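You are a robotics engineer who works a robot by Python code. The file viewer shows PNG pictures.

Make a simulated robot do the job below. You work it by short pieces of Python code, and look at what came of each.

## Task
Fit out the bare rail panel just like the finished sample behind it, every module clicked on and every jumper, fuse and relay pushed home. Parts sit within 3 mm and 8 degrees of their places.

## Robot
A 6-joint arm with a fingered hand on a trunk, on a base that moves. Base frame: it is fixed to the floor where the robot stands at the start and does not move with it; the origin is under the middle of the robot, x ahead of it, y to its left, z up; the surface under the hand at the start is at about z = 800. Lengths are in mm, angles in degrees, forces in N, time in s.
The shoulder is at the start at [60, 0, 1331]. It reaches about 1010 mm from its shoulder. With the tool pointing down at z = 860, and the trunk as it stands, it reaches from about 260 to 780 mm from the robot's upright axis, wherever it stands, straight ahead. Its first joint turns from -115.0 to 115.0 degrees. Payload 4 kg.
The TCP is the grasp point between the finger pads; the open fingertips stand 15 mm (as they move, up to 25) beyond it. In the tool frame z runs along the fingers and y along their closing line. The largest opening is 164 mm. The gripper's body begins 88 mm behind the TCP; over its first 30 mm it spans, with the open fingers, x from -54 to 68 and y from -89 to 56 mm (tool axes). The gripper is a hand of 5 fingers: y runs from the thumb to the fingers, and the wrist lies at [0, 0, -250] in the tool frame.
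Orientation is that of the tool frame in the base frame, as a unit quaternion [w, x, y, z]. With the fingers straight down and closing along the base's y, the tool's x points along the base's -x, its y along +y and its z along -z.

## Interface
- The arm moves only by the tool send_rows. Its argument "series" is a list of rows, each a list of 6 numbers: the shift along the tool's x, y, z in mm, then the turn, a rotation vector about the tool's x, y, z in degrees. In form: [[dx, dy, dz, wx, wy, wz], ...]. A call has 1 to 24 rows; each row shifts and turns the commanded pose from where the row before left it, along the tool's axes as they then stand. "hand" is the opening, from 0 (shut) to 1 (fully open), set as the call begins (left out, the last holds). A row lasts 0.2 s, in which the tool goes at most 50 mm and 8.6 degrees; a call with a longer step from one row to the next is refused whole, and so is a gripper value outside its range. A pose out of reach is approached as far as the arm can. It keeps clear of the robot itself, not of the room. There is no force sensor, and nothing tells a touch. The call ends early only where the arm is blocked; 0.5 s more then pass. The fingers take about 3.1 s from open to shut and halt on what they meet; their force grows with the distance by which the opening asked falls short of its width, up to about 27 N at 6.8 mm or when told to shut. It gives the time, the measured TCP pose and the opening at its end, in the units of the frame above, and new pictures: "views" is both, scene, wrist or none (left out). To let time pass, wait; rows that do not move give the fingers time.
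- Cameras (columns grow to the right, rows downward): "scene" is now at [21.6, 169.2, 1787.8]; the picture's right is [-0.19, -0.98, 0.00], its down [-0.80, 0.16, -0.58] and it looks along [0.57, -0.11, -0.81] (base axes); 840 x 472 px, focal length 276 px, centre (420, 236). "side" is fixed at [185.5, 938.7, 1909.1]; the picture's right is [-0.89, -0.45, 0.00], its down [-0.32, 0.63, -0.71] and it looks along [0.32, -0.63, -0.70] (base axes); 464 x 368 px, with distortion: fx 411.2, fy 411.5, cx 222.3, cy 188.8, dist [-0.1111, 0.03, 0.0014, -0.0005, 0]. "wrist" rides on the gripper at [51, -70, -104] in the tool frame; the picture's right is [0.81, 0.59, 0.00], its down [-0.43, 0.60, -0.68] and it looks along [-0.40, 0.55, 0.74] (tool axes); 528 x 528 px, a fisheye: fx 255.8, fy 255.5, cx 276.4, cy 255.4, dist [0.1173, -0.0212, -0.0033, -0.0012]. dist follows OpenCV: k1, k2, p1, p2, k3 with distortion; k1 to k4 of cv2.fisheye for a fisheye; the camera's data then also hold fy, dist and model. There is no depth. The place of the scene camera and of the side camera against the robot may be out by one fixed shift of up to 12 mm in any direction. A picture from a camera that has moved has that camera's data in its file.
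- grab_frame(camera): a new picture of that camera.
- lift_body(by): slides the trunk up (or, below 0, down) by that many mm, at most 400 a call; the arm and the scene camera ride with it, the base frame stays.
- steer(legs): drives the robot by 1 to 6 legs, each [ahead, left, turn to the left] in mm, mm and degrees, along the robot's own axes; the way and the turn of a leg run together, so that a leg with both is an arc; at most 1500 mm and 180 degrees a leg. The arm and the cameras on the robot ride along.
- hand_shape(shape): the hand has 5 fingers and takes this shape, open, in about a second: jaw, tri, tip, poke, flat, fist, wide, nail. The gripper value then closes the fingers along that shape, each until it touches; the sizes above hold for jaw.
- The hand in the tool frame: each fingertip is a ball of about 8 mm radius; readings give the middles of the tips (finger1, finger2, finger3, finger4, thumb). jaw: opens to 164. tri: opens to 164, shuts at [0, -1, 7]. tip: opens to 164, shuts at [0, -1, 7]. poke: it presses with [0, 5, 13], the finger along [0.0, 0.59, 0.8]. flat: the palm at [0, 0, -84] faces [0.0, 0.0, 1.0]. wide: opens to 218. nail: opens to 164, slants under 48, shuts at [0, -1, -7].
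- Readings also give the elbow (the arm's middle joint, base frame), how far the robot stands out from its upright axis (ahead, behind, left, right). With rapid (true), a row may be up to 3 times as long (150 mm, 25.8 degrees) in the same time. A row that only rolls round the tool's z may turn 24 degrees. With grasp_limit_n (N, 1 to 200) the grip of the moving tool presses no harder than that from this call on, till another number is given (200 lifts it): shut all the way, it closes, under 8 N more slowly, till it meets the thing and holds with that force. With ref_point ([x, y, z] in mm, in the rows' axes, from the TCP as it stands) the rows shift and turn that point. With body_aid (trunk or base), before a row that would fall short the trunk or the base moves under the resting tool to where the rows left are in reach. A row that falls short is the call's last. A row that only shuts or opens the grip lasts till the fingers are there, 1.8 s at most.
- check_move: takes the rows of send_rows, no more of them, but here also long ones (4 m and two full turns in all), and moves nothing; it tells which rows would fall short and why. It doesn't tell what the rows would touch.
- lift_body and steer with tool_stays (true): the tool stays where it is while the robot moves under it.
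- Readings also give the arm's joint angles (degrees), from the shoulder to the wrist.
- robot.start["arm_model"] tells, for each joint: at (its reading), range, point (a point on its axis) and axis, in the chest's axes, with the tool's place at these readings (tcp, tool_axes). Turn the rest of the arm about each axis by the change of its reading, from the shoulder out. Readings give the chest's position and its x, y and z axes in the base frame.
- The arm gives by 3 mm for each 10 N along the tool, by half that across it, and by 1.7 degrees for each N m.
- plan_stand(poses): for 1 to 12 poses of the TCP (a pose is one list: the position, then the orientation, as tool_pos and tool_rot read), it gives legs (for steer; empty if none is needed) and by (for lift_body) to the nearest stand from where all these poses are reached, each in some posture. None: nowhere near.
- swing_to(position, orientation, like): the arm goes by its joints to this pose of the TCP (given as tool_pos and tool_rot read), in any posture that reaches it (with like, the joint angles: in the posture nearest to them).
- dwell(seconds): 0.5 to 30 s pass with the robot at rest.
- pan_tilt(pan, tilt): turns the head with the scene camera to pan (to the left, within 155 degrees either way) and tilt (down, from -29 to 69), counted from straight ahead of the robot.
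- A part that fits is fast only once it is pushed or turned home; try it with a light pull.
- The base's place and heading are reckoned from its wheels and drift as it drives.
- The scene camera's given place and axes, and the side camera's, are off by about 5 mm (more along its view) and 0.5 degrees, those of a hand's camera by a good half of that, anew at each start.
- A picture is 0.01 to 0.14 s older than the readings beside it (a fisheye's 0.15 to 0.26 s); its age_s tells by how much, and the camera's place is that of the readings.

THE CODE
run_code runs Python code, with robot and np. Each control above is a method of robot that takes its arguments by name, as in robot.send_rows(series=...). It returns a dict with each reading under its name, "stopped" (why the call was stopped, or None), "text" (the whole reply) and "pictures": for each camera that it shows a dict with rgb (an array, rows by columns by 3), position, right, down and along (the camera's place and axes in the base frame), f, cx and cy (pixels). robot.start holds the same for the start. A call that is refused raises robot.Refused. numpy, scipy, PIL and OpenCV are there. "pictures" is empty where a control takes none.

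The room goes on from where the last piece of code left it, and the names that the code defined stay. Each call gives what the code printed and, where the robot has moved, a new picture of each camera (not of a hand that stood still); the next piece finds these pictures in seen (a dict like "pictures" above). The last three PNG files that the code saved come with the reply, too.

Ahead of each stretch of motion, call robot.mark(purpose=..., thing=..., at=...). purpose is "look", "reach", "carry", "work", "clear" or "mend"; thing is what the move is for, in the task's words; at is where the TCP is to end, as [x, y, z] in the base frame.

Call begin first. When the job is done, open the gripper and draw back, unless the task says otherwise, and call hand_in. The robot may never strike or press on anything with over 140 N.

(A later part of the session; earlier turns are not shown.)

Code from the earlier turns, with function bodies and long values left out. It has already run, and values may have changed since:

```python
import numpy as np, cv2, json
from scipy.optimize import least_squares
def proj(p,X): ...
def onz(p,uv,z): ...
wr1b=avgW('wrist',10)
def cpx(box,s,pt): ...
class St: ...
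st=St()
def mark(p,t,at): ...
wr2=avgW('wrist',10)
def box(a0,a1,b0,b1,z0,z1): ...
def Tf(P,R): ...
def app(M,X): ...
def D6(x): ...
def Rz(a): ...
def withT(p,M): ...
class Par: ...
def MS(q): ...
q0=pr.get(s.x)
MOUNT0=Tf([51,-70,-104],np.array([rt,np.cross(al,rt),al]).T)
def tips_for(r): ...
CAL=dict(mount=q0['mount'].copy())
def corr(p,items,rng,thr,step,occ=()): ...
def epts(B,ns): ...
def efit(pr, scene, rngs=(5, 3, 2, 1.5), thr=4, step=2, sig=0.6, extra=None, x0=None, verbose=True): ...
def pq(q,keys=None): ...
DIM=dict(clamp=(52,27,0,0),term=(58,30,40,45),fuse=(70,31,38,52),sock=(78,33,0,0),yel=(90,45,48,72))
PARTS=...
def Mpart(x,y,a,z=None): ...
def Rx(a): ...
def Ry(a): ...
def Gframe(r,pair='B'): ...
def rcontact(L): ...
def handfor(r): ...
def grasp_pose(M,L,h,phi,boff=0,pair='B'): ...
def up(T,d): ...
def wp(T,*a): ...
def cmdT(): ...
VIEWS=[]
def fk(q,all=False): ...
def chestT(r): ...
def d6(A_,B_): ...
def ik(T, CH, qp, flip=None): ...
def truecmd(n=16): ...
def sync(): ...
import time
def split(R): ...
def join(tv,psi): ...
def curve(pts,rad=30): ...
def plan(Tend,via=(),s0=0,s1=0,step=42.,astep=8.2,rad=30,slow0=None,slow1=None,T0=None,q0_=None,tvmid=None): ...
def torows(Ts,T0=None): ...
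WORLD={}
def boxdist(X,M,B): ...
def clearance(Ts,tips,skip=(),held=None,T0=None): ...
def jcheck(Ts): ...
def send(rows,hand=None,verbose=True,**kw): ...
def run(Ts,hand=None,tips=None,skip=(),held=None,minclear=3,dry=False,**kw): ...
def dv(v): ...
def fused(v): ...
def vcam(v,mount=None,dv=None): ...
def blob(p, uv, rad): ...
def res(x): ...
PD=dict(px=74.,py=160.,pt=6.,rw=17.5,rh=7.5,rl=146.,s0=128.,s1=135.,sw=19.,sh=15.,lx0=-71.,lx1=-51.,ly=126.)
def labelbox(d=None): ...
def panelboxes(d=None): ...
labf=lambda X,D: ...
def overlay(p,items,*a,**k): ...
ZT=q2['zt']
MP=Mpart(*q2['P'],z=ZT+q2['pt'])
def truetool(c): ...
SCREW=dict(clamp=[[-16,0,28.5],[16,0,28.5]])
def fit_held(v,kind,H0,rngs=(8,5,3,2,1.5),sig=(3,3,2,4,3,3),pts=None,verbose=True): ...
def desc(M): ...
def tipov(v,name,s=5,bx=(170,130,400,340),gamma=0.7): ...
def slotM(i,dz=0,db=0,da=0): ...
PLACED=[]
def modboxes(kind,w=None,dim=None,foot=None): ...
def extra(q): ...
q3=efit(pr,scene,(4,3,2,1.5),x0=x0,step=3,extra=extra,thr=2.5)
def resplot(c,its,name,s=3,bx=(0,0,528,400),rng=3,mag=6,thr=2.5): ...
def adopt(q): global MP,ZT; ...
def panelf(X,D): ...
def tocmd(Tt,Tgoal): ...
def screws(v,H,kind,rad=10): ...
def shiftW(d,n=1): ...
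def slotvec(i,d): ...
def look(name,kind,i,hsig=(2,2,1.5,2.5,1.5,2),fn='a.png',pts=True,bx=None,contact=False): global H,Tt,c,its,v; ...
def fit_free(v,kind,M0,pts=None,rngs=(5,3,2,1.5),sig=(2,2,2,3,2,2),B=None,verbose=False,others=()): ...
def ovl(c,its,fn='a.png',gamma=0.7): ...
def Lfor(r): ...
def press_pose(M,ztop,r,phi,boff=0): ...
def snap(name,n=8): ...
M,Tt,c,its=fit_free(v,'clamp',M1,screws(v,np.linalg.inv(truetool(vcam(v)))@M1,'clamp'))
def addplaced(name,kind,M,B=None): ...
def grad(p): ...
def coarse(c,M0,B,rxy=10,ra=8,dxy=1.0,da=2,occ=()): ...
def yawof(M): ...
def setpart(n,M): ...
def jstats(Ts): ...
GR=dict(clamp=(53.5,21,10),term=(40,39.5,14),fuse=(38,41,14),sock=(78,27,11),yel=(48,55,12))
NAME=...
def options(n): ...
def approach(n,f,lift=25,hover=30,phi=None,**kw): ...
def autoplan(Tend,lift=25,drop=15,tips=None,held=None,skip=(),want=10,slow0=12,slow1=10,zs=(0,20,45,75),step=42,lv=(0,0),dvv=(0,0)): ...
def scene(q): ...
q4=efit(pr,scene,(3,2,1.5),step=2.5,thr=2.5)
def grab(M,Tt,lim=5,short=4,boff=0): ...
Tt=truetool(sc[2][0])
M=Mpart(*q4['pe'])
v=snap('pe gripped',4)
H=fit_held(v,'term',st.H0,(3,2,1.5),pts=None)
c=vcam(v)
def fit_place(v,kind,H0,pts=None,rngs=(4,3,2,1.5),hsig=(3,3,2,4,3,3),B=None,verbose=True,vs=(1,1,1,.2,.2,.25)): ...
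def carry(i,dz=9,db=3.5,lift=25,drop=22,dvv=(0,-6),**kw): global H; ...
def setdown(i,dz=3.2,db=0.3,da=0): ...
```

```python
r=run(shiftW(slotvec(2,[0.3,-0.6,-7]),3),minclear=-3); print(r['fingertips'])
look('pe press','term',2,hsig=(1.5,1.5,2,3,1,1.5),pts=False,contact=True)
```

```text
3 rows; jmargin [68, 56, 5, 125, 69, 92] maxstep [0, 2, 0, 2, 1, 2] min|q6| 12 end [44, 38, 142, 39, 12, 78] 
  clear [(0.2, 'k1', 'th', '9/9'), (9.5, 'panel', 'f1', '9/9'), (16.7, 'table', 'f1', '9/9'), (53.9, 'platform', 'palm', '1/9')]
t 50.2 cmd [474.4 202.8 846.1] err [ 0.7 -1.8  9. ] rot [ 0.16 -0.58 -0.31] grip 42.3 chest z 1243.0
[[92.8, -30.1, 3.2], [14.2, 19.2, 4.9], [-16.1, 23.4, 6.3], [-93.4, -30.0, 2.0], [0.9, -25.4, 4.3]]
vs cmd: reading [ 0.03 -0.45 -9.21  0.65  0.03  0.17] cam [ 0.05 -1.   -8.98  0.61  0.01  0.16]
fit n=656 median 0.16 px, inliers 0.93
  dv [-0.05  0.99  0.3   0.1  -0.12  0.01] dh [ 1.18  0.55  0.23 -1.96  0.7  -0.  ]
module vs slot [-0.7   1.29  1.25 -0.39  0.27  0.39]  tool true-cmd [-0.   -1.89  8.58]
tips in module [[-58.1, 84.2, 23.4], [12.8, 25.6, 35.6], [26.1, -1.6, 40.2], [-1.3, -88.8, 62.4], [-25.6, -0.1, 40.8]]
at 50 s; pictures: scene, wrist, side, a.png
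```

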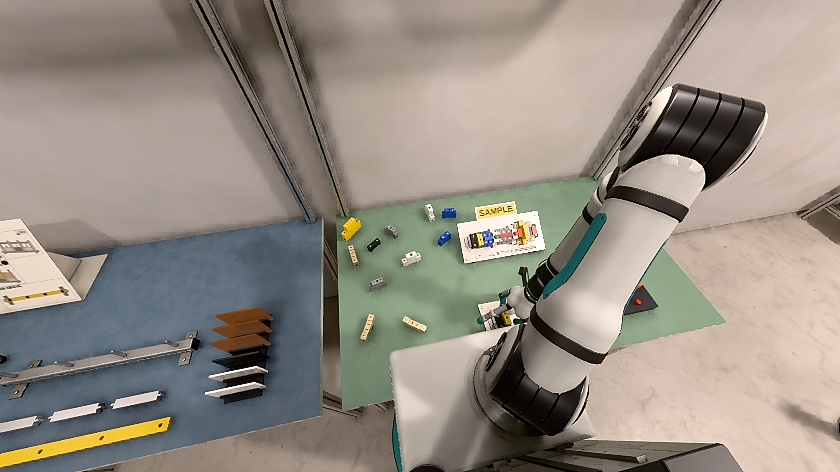

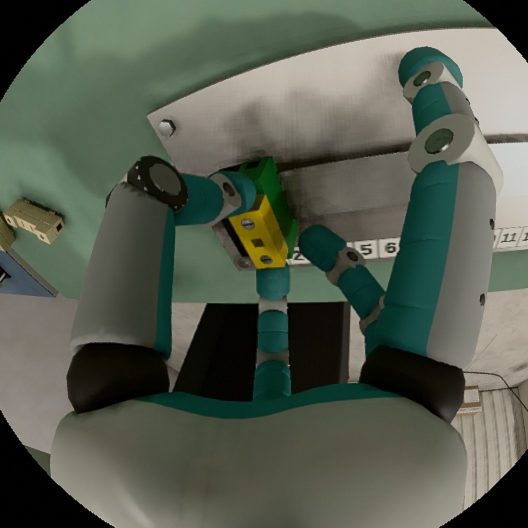

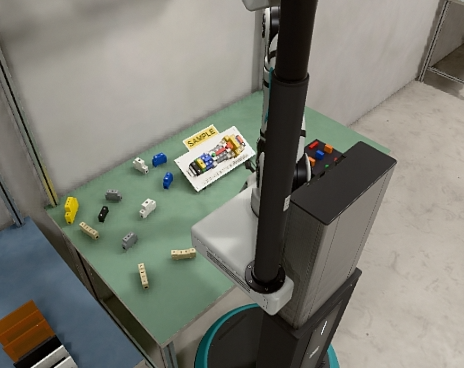

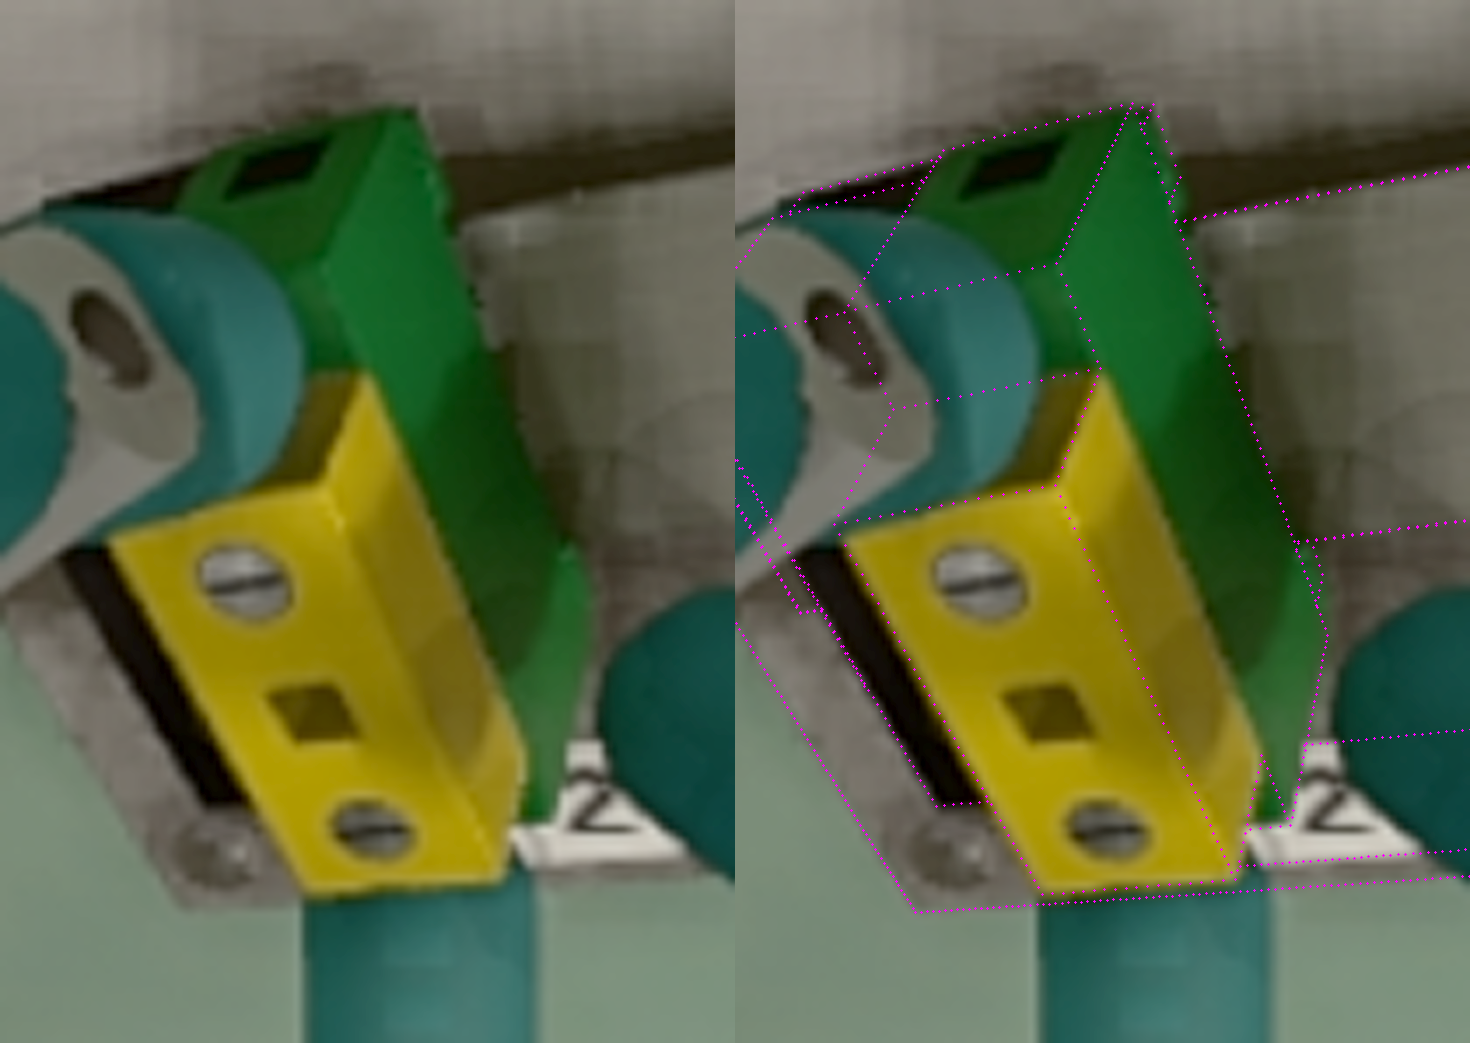

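```python
Mp=Tt@H
r=run([up(cmdT(),5),up(cmdT(),9),up(cmdT(),12.5)],minclear=-3); print(r['fingertips'])
def lookfree(name,kind,i,M0=None,fn='a.png',sig=(1.5,1.5,2,2,1,1.5),contact=False,tips=None):
    global M,Tt,c,its,v
    v=snap(name); v['contact']=contact
    if tips is not None: v['tips']=tips
    M,Tt,c,its=fit_free(v,kind,slotM(i) if M0 is None else M0,sig=sig,rngs=(4,3,2,1.5))
    print('module vs slot',np.round(d6(slotM(i),M),2),'true-cmd',np.round(Tt[:3,3]-st.P,2),'dv',np.round(v['dv'],2)); print('tips in slot',np.round(app(np.linalg.inv(slotM(i))@Tt,v['tips']),1).tolist()); ovl(c,its,fn)
lookfree('pe pulled','term',2,Mp,contact=True)
```

```text
3 rows; jmargin [68, 54, 4, 127, 68, 89] maxstep [1, 1, 0, 1, 1, 1] min|q6| 12 end [44, 36, 143, 35, 13, 83] 
  clear [(2.0, 'k1', 'f3', '1/9'), (11.1, 'panel', 'f1', '1/9'), (18.4, 'table', 'f1', '1/9'), (49.6, 'platform', 'palm', '9/9')]
t 51.2 cmd [474.4 202.8 858.6] err [-1.3 -1.3  0.1] rot [-0.04  0.03 -0.24] grip 39.6 chest z 1242.5
[[92.8, -30.1, 3.2], [14.2, 19.2, 4.9], [-16.1, 23.4, 6.3], [-93.4, -30.0, 2.0], [0.5, -27.2, 5.9]]
module vs slot [-0.84  1.45  1.59  0.94  0.55  0.76] true-cmd [-0.71 -0.86 -0.58] dv [-0.29 -0.33  0.9   0.25  0.    0.04]
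tips in slot [[-58.4, 84.3, 27.6], [12.9, 26.3, 40.1], [26.3, -0.9, 44.9], [-0.5, -88.2, 67.2], [-26.9, -1.0, 43.9]]
at 51 s; pictures: scene, wrist, side, a.png
```

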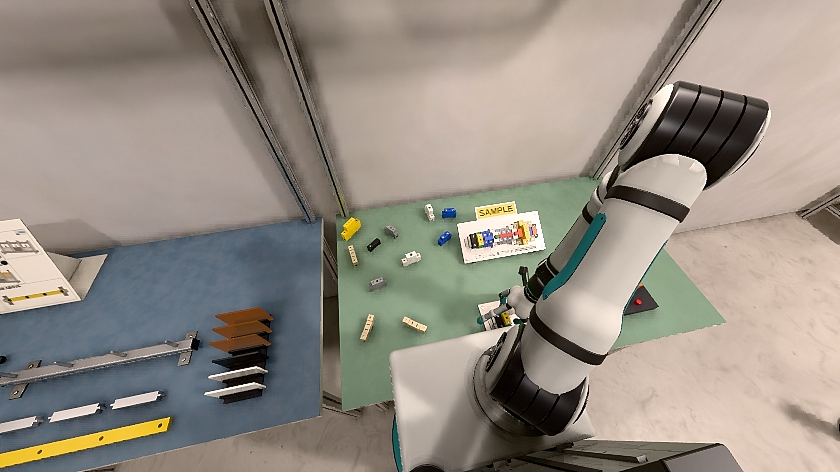

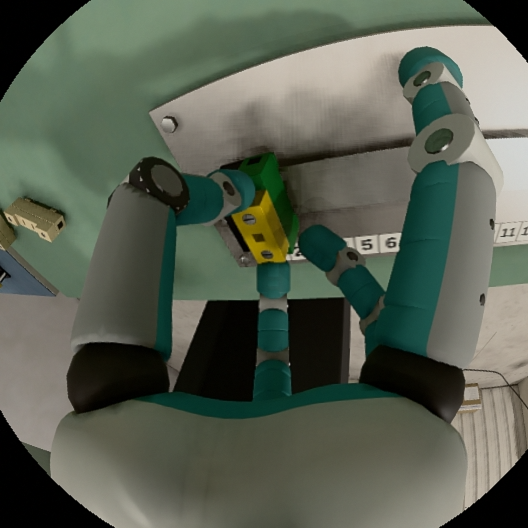

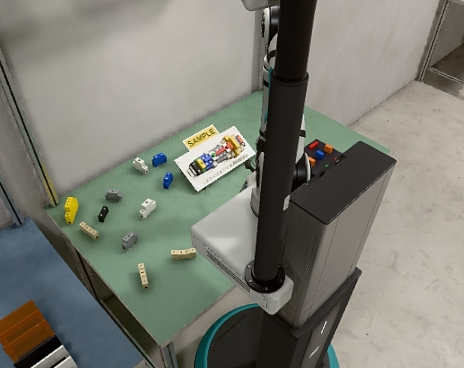

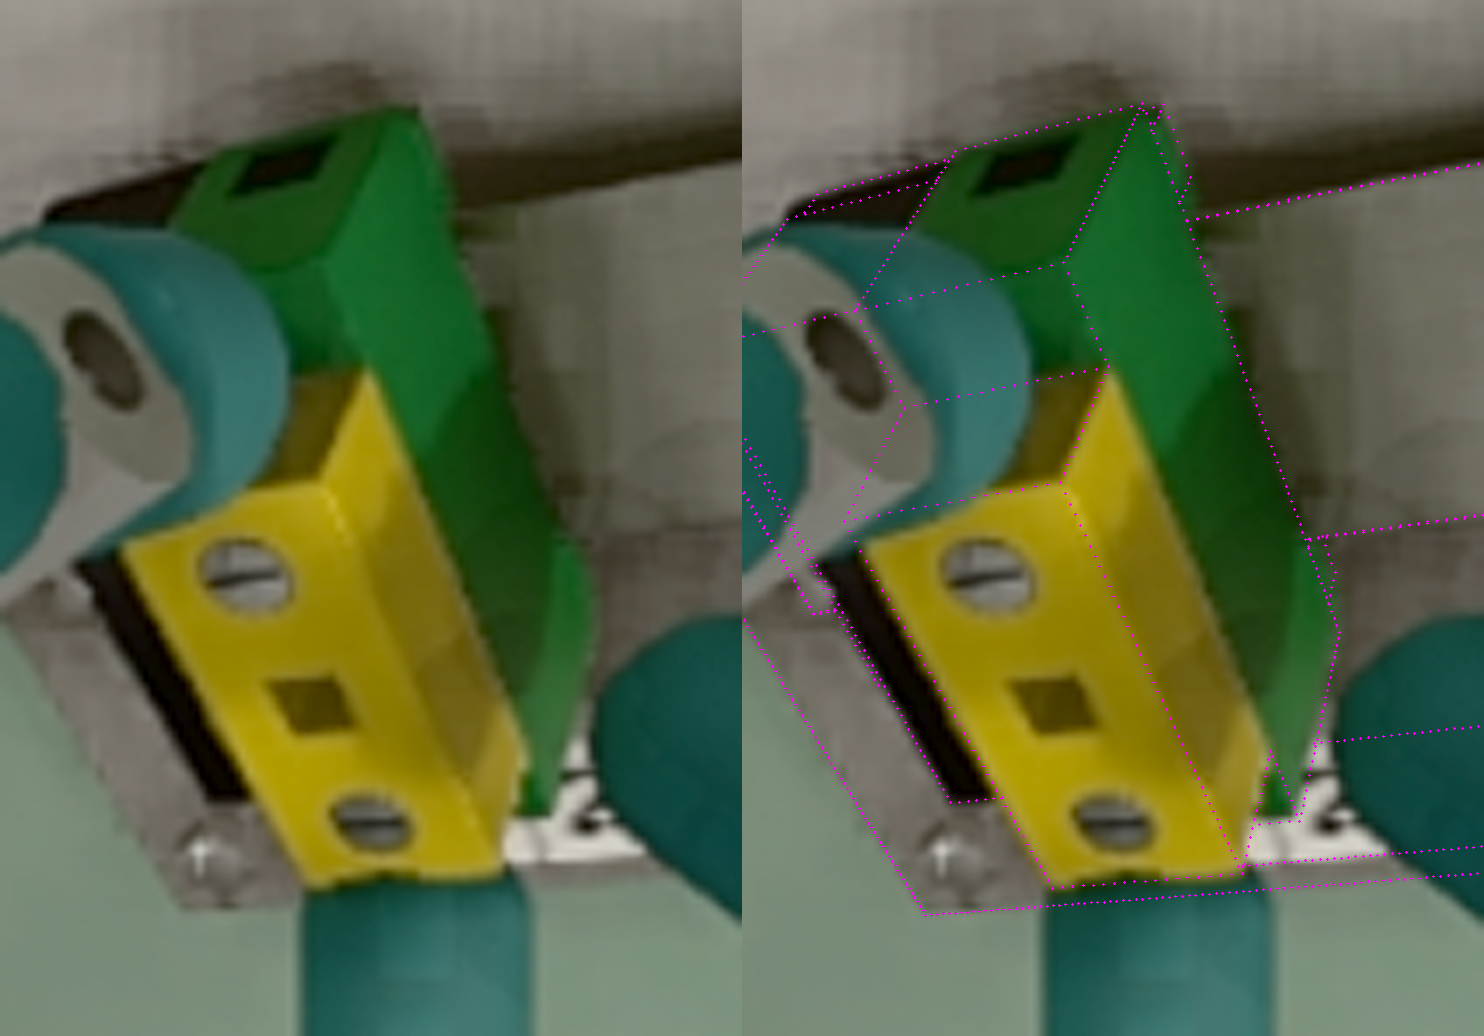

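```python
def release(k,rise=14):
    mark('clear',NAME[st.obj[0]],st.P+[0,0,rise]); ro=rcontact(GR[k][0])+7
    r=send([[0]*6],hand=handfor(ro),verbose=False)
    r=run([up(cmdT(),rise)],minclear=-2,tips=tips_for(ro)); return ro
ro=release('term',10)
lookfree('pe done','term',2,M,tips=tips_for(ro))
addplaced('pe','term',slotM(2,db=0.8))
options('b1'); options('b2')
```

```text
1 rows; jmargin [68, 52, 3, 133, 67, 86] maxstep [0, 2, 1, 3, 1, 3] min|q6| 13 end [44, 34, 144, 31, 14, 86] 
  clear [(14.2, 'k1', 'th', '1/3'), (27.1, 'panel', 'f2', '1/3'), (41.8, 'table', 'f2', '1/3'), (43.7, 'platform', 'palm', '3/3')]
t 53.4 cmd [474.4 202.8 868.6] err [-0.5 -0.8  0.2] rot [-0.09 -0.07 -0.25] grip 57.2 chest z 1241.7
module vs slot [-0.72  1.35  1.67  0.56  0.21  0.24] true-cmd [-1.18 -1.07 -2.69] dv [ 0.89  1.12  2.8   0.25  0.01 -0.01]
tips in slot [[-70.5, 103.5, 46.0], [20.9, 36.0, 44.5], [34.2, -3.7, 53.4], [-0.6, -104.7, 92.2], [-35.1, -4.3, 51.7]]
b1 0 [0, 61, 80, -9, 51, 48] [(4.8, 'sample', 'f3', '1/7'), (23.2, 'table', 'f2', '7/7')] [(4.8, 'sample', 'f4', '1/1')]
b1 180 [8, 50, 106, 35, 16, 180] [(-10.4, 'sample', 'f1', '3/7'), (23.2, 'table', 'f2', '7/7')] [(-10.2, 'sample', 'f1', '1/1')]
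b2 0 [7, 60, 82, -1, 24, -105] [(-7.1, 'wall', 'f4', '1/7'), (-5.8, 'sample', 'f1', '1/7')] [(7.1, 'sample', 'cam', '1/1')]
b2 180 None [(-9.4, 'wall', 'f1', '1/7'), (4.5, 'sample', 'f4', '6/7')] [(-4.1, 'wall', 'cam', '1/1')]
at 53 s; pictures: scene, wrist, side, a.png
```

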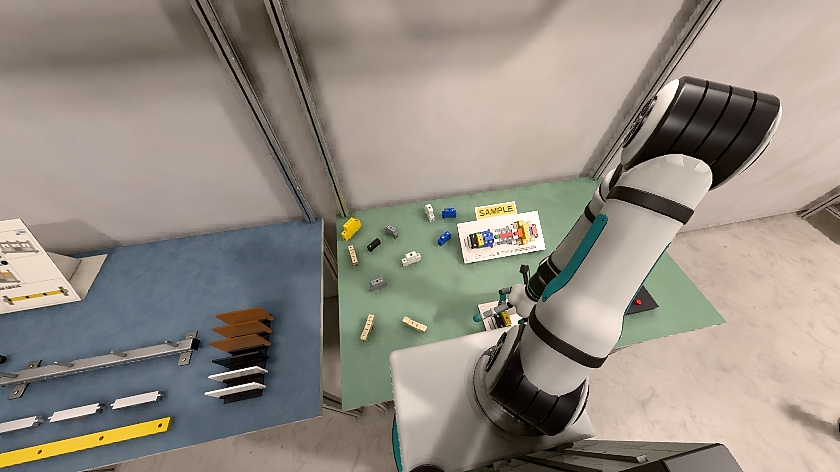

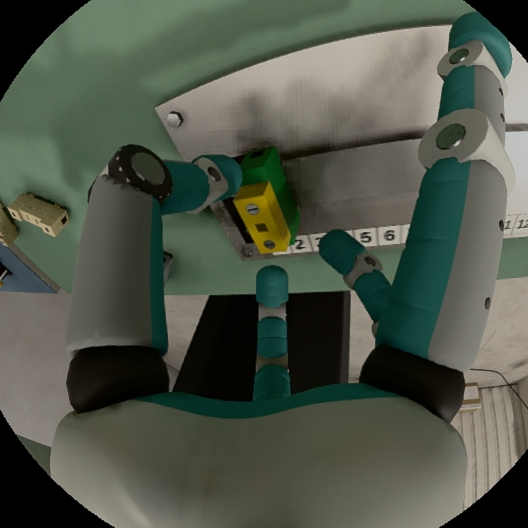

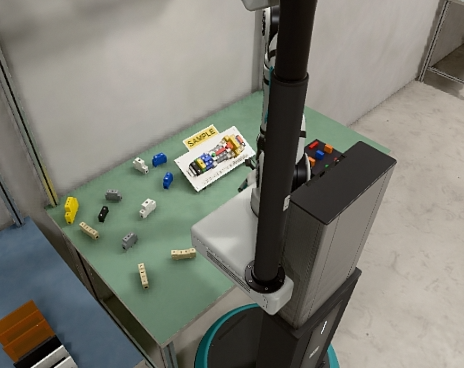

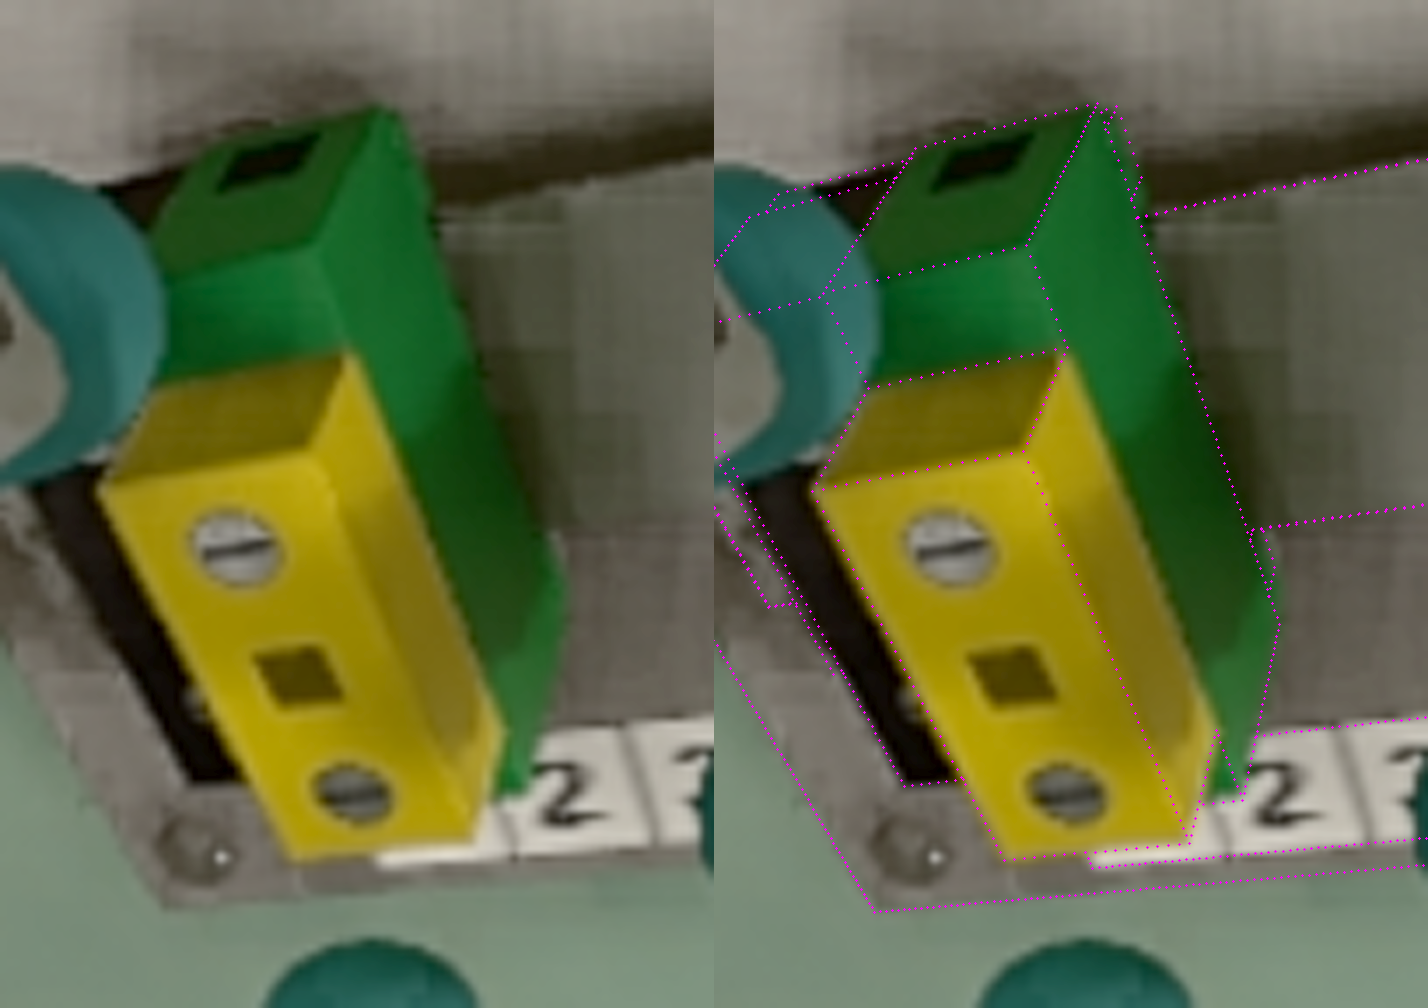

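```python
VN={v_['name']:v_ for v_ in VIEWS}; print(list(VN)); dv(v)
def refuse(v_): v_.pop('Tf',None)
BV=[VN[k] for k in('k1 hover','k1 hover3','k1 at grasp','pe hover','k1 after press','pe done','pe over slot')]+[wr1b,wr2]
pr=Par(); pr.add('mount',CAL['mount'],[1.5]*3+[.3]*3)
for i,v_ in enumerate(BV): pr.add('v%d'%i,np.zeros(6),[.9]*3+[.15,.15,.2])
pr.add('K',q3['K'],2); pr.add('E',q4['pe'],2); pr.add('W',q4['w1'],2); pr.add('zt',800.2,.7); pr.add('clamp',DIM['clamp'][:2],1); pr.add('term',DIM['term'],1); pr.add('fuse',DIM['fuse'],1); pr.add('w',[8.6,8.6],.5); pr.add('foot',[6,26,19,8.1],[1,1,1,.5]); pr.add('P',q3['P'],[2,2,.5]); pr.add('h',np.zeros(6),2)
pr.add('zs',[1.9,2.5],1.5); pr.add('b',[0,1.],2); pr.add('a',[0,0.],1.0)
for k,sg in dict(px=.3,py=.5,pt=.5,rw=.2,rh=.5,rl=1,s0=.7,s1=.7,sw=1,sh=1,lx0=.7,lx1=.7,ly=.5).items(): pr.add(k,PD[k],sg)
Hpe=VN['pe over slot']['H']
def scene(q):
    d=dict(q,ft=0.2); M=Mpart(*q['P'],z=q['zt']+q['pt']); Bc=modboxes('clamp',q['w'][0],(*q['clamp'],0,0),q['foot']); Bt=modboxes('term',q['w'][1],q['term'],q['foot']); Bf=modboxes('fuse',q['w'][1],q['fuse'],q['foot'])
    pan=[(M,panelboxes(d),panelf),(M,labelbox(d),labf)]; sl=lambda i:M@Tf([q['a'][i-1],(7.5-i)*18-q['b'][i-1],q['zs'][i-1]],Rz(180))
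    K=(Mpart(*q['K'],z=q['zt']),Bc); E=(Mpart(*q['E'],z=q['zt']),Bt); W=(Mpart(*q['W'],z=q['zt']),Bf)
    obj=[pan+[K,E,W],pan+[K],pan+[K],[E,W],pan+[(sl(1),Bc)],pan+[(sl(1),Bc),(sl(2),Bt)],pan+[(sl(1),Bc),(BV[6]['Tf']@D6(q['v6'])@Hpe@D6(q['h']),Bt)],pan+[K,E,W],pan+[K]]
    return [(vcam(v_,q['mount'],q['v%d'%i]),obj[i],[]) for i,v_ in enumerate(BV)]
x0=np.array(pr.v)
for i,d in enumerate([q3['v2'],q3['v3'],q3['v4'],q4['v2'],BV[4]['dv'],BV[5]['dv'],BV[6]['dv'],q3['v0'],q3['v1']]): x0[pr.idx['v%d'%i]]=d
t0=time.time(); q5=efit(pr,scene,(3,2,1.5),x0=x0,step=3,thr=2.5); pq(q5); print(time.time()-t0,'cam in tool',(MOUNT0@D6(q5['mount']))[:3,3])
sc=scene(q5); resplot(sc[5][0],sc[5][1],'a.png',5,(140,90,420,290))
```

```text
['wr2', 'k1 hover', 'k1 hover2', 'k1 hover3', 'k1 at grasp', 'k1 gripped', 'k1 over slot', 'k1 low', 'k1 seat', 'k1 press', 'k1 released', 'k1 before press', 'k1 pressed', 'k1 after press', 'k1 regrip', 'k1 pulled', 'pe hover', 'pe gripped', 'pe over slot', 'pe set', 'pe set2', 'pe press', 'pe pulled', 'pe done']
vs cmd: reading [ 0.5   0.72 -0.35  0.09  0.12  0.23] cam [ 0.54  0.77 -0.9   0.03 -0.03  0.32]
fit n=3852 median 0.17 px, inliers 0.91
   mount [3.02 3.2  4.14 0.04 0.05 0.4 ] +- [0.42 0.56 0.58 0.07 0.11 0.1 ]
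   v0 [-0.56 -0.92 -0.99 -0.06 -0.04  0.14] +- [0.5  0.49 0.38 0.1  0.11 0.07]
   v1 [-0.15 -0.7  -0.73 -0.16 -0.05 -0.44] +- [0.47 0.49 0.46 0.09 0.09 0.08]
   v2 [ 0.51 -0.8  -0.01  0.05 -0.07  0.08] +- [0.48 0.48 0.43 0.09 0.09 0.08]
   v3 [-0.03 -0.38 -0.18 -0.07  0.19  0.06] +- [0.57 0.57 0.52 0.12 0.12 0.16]
   v4 [-0.71  0.65 -1.06  0.17  0.02  0.06] +- [0.43 0.41 0.34 0.09 0.09 0.08]
   v5 [ 1.08  0.31  2.27  0.14 -0.06 -0.02] +- [0.44 0.41 0.35 0.08 0.09 0.08]
   v6 [ 0.03  1.23 -0.42  0.05 -0.04 -0.01] +- [0.44 0.42 0.35 0.08 0.08 0.08]
   v7 [-0.45 -0.12 -0.17 -0.    0.1   0.01] +- [0.66 0.64 0.57 0.1  0.1  0.08]
   v8 [ 0.14  1.04  1.5  -0.09 -0.04  0.12] +- [0.57 0.57 0.52 0.13 0.13 0.07]
   K [594.41 302.39  67.44] +- [0.34 0.35 0.16]
   E [669.76 465.9  138.88] +- [0.58 0.62 0.28]
   W [761.53 457.03 -77.25] +- [0.63 0.72 0.27]
   zt 800.4 +- 0.61
   clamp [53.7  27.82] +- [0.17 0.25]
   term [57.54 31.85 40.07 45.67] +- [0.24 0.3  0.19 0.28]
   fuse [70.45 30.99 36.28 53.24] +- [0.36 0.29 0.32 0.29]
   w [8.41 8.64] +- [0.04 0.04]
   foot [ 5.58 25.97 19.25  8.37] +- [0.24 0.14 0.21 0.09]
   P [ 4.7233e+02  1.1104e+02 -4.0000e-01] +- [0.48 0.43 0.12]
   h [ 0.44 -0.13 -0.37 -0.14  0.39  0.22] +- [0.44 0.4  0.77 0.22 0.32 0.22]
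   zs [2.41 3.8 ] +- [0.5  0.53]
   b [0.1  0.94] +- [0.32 0.32]
   a [0.45 0.73] +- [0.27 0.3 ]
   px 74.92 +- 0.13
   py 160.05 +- 0.22
   pt 7.21 +- 0.27
   rw 17.59 +- 0.04
   rh 7.58 +- 0.08
   rl 145.4 +- 0.21
   s0 127.43 +- 0.23
   s1 134.55 +- 0.21
   sw 20.26 +- 0.16
   sh 18.13 +- 0.15
   lx0 -70.2 +- 0.14
   lx1 -51.04 +- 0.11
   ly 126.01 +- 0.24
41.79296565055847 cam in tool [  50.41310696  -64.04820366 -103.11322183]
at 53 s; pictures: a.png
```

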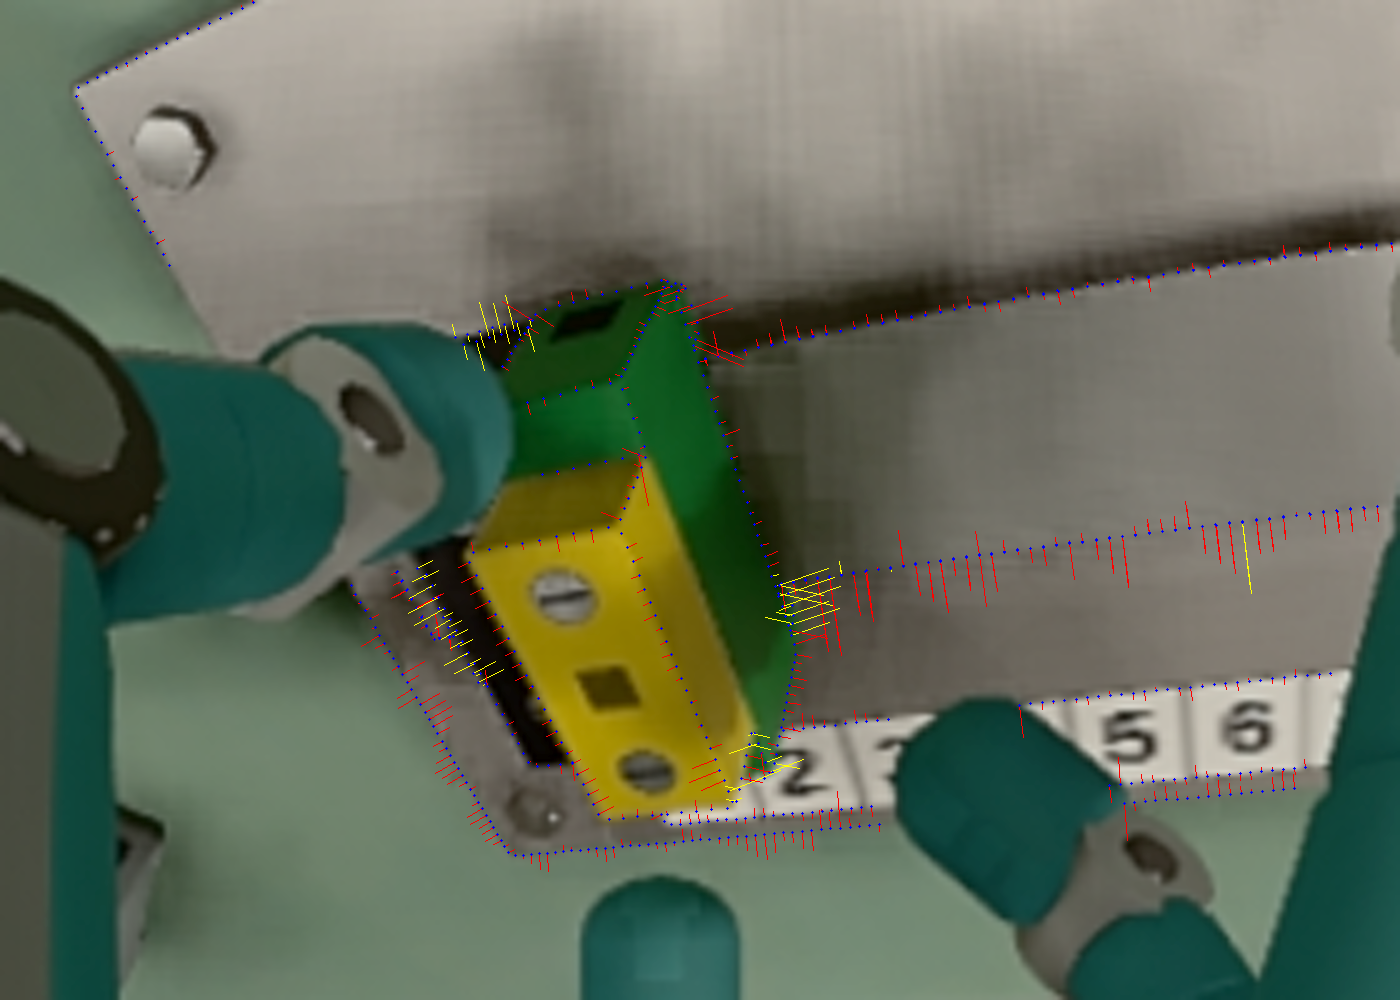

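```python
r=robot.dwell(seconds=0.5); st.r=r
lookfree('pe done2','term',2,M); dv(v)
print(np.abs(v['rgb'].astype(float)-VN['pe done']['rgb']).mean())
```

```text
module vs slot [-0.58  1.38  1.29  1.14  0.2   0.4 ] true-cmd [-1.22 -0.9  -0.05] dv [0.11 1.07 0.07 0.25 0.06 0.05]
tips in slot [[-70.5, 102.8, 47.2], [21.0, 34.5, 46.3], [35.6, -3.7, 56.2], [-1.1, -106.1, 94.4], [-34.9, -4.4, 53.8]]
vs cmd: reading [ 0.65  0.63 -0.07  0.01  0.04  0.24] cam [ 0.63  0.67 -0.53 -0.01 -0.11  0.29]
2.467798247627793
at 54 s; pictures: scene, wrist, side, a.png
```

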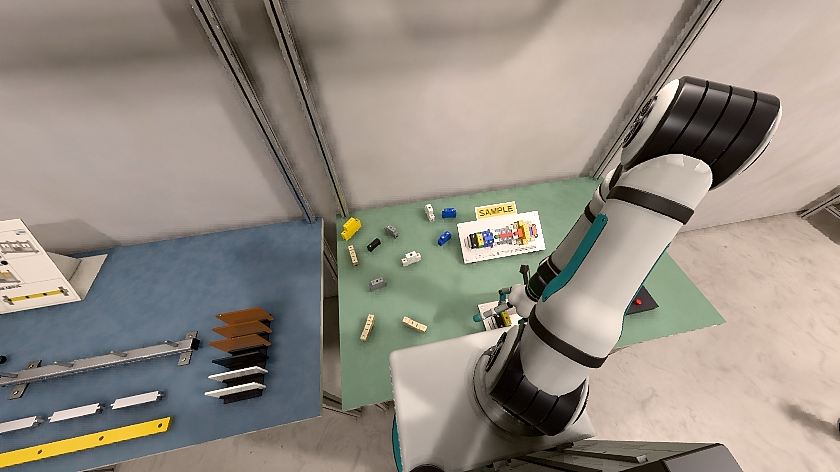

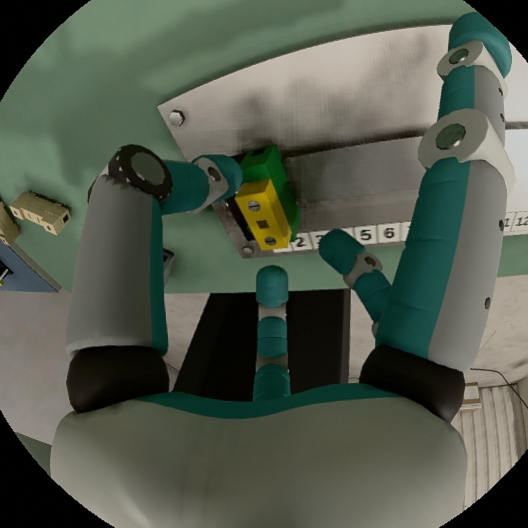

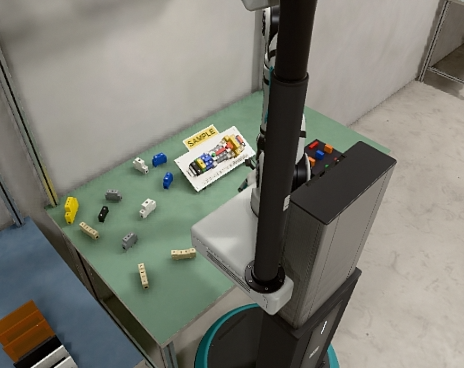

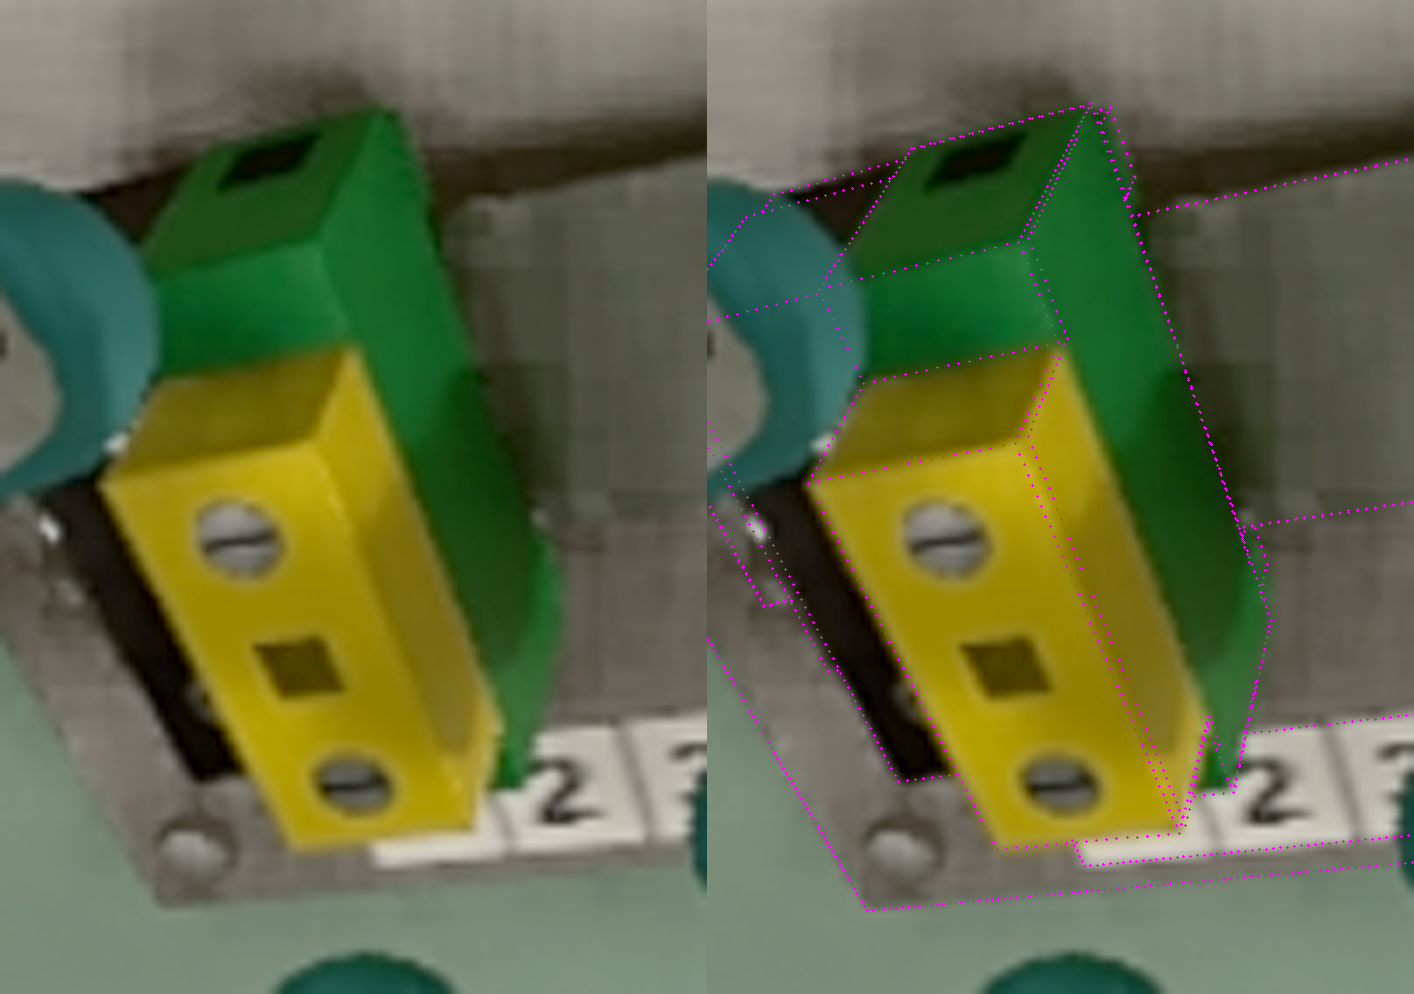

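```python
VN={v_['name']:v_ for v_ in VIEWS}
BV=[VN[k] for k in('k1 hover2','k1 hover3','k1 at grasp','pe gripped','k1 after press','pe done2','pe over slot')]+[wr1b,wr2,VN['pe hover']]
stale=[0,1,1,0,0,0,1,0,0,1]
pr=Par(); pr.add('mount',CAL['mount'],[1.5]*3+[.3]*3)
for i,v_ in enumerate(BV): pr.add('v%d'%i,[0,0,-1.*stale[i],0,0,0],[.6+.5*stale[i]]*2+[.6+1.2*stale[i]]+[.15,.15,.2+.2*stale[i]])
pr.add('K',q3['K'],2); pr.add('E',q4['pe'],2); pr.add('E2',np.zeros(6),[2,2,.2,1,1,2]); pr.add('W',q4['w1'],2); pr.add('zt',800.2,.7); pr.add('clamp',DIM['clamp'][:2],1); pr.add('term',DIM['term'],1); pr.add('fuse',DIM['fuse'],1); pr.add('w',[8.6,8.6],.5); pr.add('foot',[6,26,19,8.1],[1,1,1,.5]); pr.add('P',q3['P'],[2,2,.5]); pr.add('h',np.zeros(6),2)
pr.add('zs',[1.9,2.5],1.5); pr.add('b',[0,1.],2); pr.add('a',[0,0.],0.25)
for k,sg in dict(px=.3,py=.5,pt=.5,rw=.2,rh=.5,rl=1,s0=.7,s1=.7,sw=1,sh=1,lx0=.7,lx1=.7,ly=.5).items(): pr.add(k,PD[k],sg)
def scene(q):
    d=dict(q,ft=0.2); M=Mpart(*q['P'],z=q['zt']+q['pt']); Bc=modboxes('clamp',q['w'][0],(*q['clamp'],0,0),q['foot']); Bt=modboxes('term',q['w'][1],q['term'],q['foot']); Bf=modboxes('fuse',q['w'][1],q['fuse'],q['foot'])
    pan=[(M,panelboxes(d),panelf),(M,labelbox(d),labf)]; sl=lambda i:M@Tf([q['a'][i-1],(7.5-i)*18-q['b'][i-1],q['zs'][i-1]],Rz(180))
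    K=(Mpart(*q['K'],z=q['zt']),Bc); E=(Mpart(*q['E'],z=q['zt']),Bt); W=(Mpart(*q['W'],z=q['zt']),Bf)
    obj=[pan+[K,E,W],pan+[K],pan+[K],[(E[0]@D6(q['E2']),Bt),W],pan+[(sl(1),Bc)],pan+[(sl(1),Bc),(sl(2),Bt)],pan+[(sl(1),Bc),(BV[6]['Tf']@D6(q['v6'])@Hpe@D6(q['h']),Bt)],pan+[K,E,W],pan+[K],[E,W]]
    return [(vcam(v_,q['mount'],q['v%d'%i]),obj[i],[]) for i,v_ in enumerate(BV)]
x0=np.array(pr.v)
for i,d in enumerate([q3['v2'],q3['v3'],q3['v4'],q4['v2'],BV[4]['dv'],BV[5]['dv'],BV[6]['dv'],q3['v0'],q3['v1'],q4['v2']]): x0[pr.idx['v%d'%i]]=d
x0[pr.idx['E2']]=[0,1,0,0,0,0]
q5=efit(pr,scene,(4,3,2,1.5),x0=x0,step=3,thr=2.5); pq(q5); print('cam in tool',(MOUNT0@D6(q5['mount']))[:3,3])
sc=scene(q5); resplot(sc[5][0],sc[5][1],'a.png',5,(140,90,420,290))
```

```text
fit n=4118 median 0.17 px, inliers 0.91
   mount [2.81 3.22 4.17 0.05 0.15 0.39] +- [0.37 0.54 0.55 0.06 0.1  0.1 ]
   v0 [-0.12 -0.51 -0.3  -0.06 -0.07  0.02] +- [0.38 0.38 0.32 0.1  0.11 0.08]
   v1 [ 0.05 -1.18 -1.47 -0.12  0.   -0.48] +- [0.45 0.49 0.5  0.09 0.1  0.09]
   v2 [ 0.78 -1.42 -0.69  0.05  0.01 -0.01] +- [0.47 0.48 0.45 0.09 0.09 0.09]
   v3 [ 0.45 -0.53  0.38 -0.01  0.11  0.06] +- [0.44 0.42 0.4  0.12 0.13 0.16]
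   v4 [-0.69  0.72 -0.89  0.18  0.01  0.  ] +- [0.35 0.33 0.3  0.09 0.09 0.09]
   v5 [ 0.45  0.36 -0.3   0.19 -0.1  -0.02] +- [0.36 0.34 0.3  0.08 0.09 0.09]
   v6 [ 0.1   1.28 -0.25  0.08 -0.07 -0.07] +- [0.38 0.35 0.31 0.08 0.08 0.09]
   v7 [-0.44 -0.14 -0.04 -0.   -0.01 -0.02] +- [0.49 0.48 0.45 0.09 0.09 0.08]
   v8 [ 0.12  0.7   1.1  -0.16 -0.07  0.07] +- [0.44 0.44 0.43 0.12 0.12 0.08]
   v9 [-0.6  -0.14 -0.14 -0.13  0.21 -0.1 ] +- [0.48 0.43 0.46 0.11 0.12 0.18]
   K [594.21 302.57  67.7 ] +- [0.29 0.31 0.15]
   E [669.52 466.81 139.13] +- [0.5  0.53 0.29]
   E2 [-0.93  0.02  0.04 -1.52  0.5  -0.57] +- [0.32 0.36 0.19 0.23 0.33 0.32]
   W [761.75 458.43 -77.16] +- [0.52 0.6  0.24]
   zt 800.43 +- 0.61
   clamp [54.06 27.78] +- [0.16 0.25]
   term [57.75 31.39 40.26 45.29] +- [0.2  0.27 0.17 0.26]
   fuse [70.74 30.33 36.44 52.68] +- [0.29 0.24 0.25 0.25]
   w [8.35 8.7 ] +- [0.04 0.04]
   foot [ 4.73 26.3  18.47  8.49] +- [0.22 0.14 0.17 0.07]
   P [ 4.7255e+02  1.1092e+02 -2.8000e-01] +- [0.4  0.36 0.1 ]
   h [ 0.99 -0.45 -0.46 -0.2   0.23  0.36] +- [0.39 0.35 0.73 0.22 0.33 0.21]
   zs [2.08 3.32] +- [0.41 0.41]
   b [-0.09  0.47] +- [0.27 0.27]
   a [0.23 0.14] +- [0.19 0.19]
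   px 74.86 +- 0.12
   py 160.06 +- 0.2
   pt 7.04 +- 0.27
   rw 17.59 +- 0.04
   rh 7.7 +- 0.08
   rl 145.36 +- 0.2
   s0 127.38 +- 0.21
   s1 134.49 +- 0.2
   sw 20.19 +- 0.16
   sh 18.24 +- 0.15
   lx0 -70.22 +- 0.14
   lx1 -51.01 +- 0.11
   ly 125.98 +- 0.23
cam in tool [  50.22033708  -64.14569007 -103.10212431]
at 54 s; pictures: a.png
```

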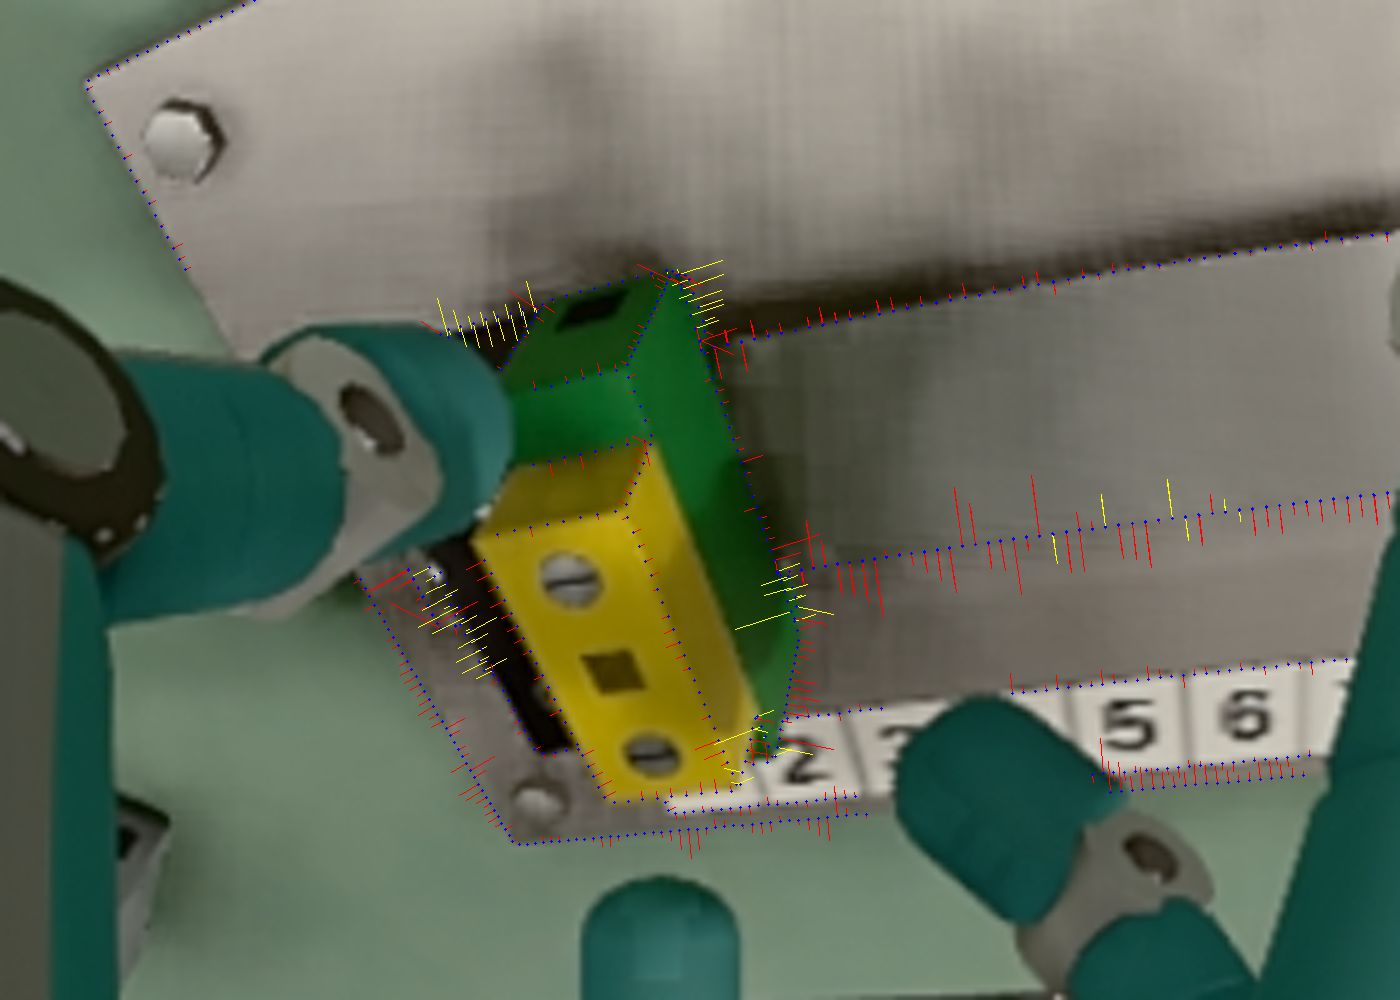

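```python
q5['ft']=0.2; adopt(q5); FOOT,FO,FI,FW=5.,26.3,18.6,8.45; WH=8.7; ZS=2.8
DIM.update(clamp=(54,27.4,0,0),term=(57.9,31.5,40.3,45.5),fuse=(70.7,30.8,36.4,53.),yel=(88.5,45.3,48.3,71.))
_mb=modboxes
def modboxes(kind,w=None,dim=None,foot=None):
    if kind=='clamp' and w is None: w=8.45
    return _mb(kind,w,dim,foot)
PLACED.clear(); addplaced('k1','clamp',slotM(1,db=-0.1,dz=-0.3)); addplaced('pe','term',slotM(2,db=0.45,dz=0.2))
GR.update(term=(40.3,40.3,14),fuse=(36.4,40.3,14))
SV=[BV[0],wr1b,wr2,VN['k1 hover3']]; SD=[q5['v0'],q5['v7'],q5['v8'],q5['v1']]
pr=Par(); pr.add('S',q0['S']+[2,1,-3,0,0],[5,5,5,1,1]); pr.add('sign',[122,90,0],[5,5,4]); pr.add('wall',[1048,0],[10,.5])
def scene(q):
    M=MS(q); its=[(M,[box(-75,75,-160,160,-0.2,0),box(75.1,q['sign'][0],-q['sign'][1],q['sign'][1],q['sign'][2]-.2,q['sign'][2])])]
    oc=[(M,[box(-45,45,-130,130,0,50)])]
    return [(vcam(v_,dv=d),its,oc) for v_,d in zip(SV,SD)]
q6=efit(pr,scene,(6,4,2,1.5),step=3,thr=2.5); pq(q6); sc=scene(q6)
wl=(Tf([1048,0,ZT],np.eye(3)),[box(0,.1,-300,720,0,.1)])
overlay(sc[1][0],sc[1][1]+[wl],'a.png',5,bx=(110,80,390,380)); overlay(sc[2][0],sc[2][1]+[wl],'b.png',4,bx=(20,140,400,380))
print(onz(sc[2][0],cpx((0,0),2.5,(600,852)),ZT),onz(sc[2][0],cpx((0,0),2.5,(850,885)),ZT),onz(sc[1][0],cpx((0,0),2,(400,597)),ZT),onz(sc[1][0],cpx((0,0),2,(500,660)),ZT))
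```

```text
fit n=681 median 0.13 px, inliers 0.94
   S [ 7.7059e+02  1.0914e+02  8.5333e+02 -3.0350e+01 -2.4000e-01] +- [0.12 0.07 0.16 0.14 0.03]
   sign [118.06  88.52   6.7 ] +- [0.18 0.56 0.42]
   wall [1048.    0.] +- [10.   0.5]
[1067.17316335  284.767719    800.42844244] [1062.88162983  543.13778291  800.42844244] [1058.36777397  311.07012825  800.42844244] [1052.44129519  516.40179876  800.42844244]
at 54 s; pictures: a.png, b.png
```

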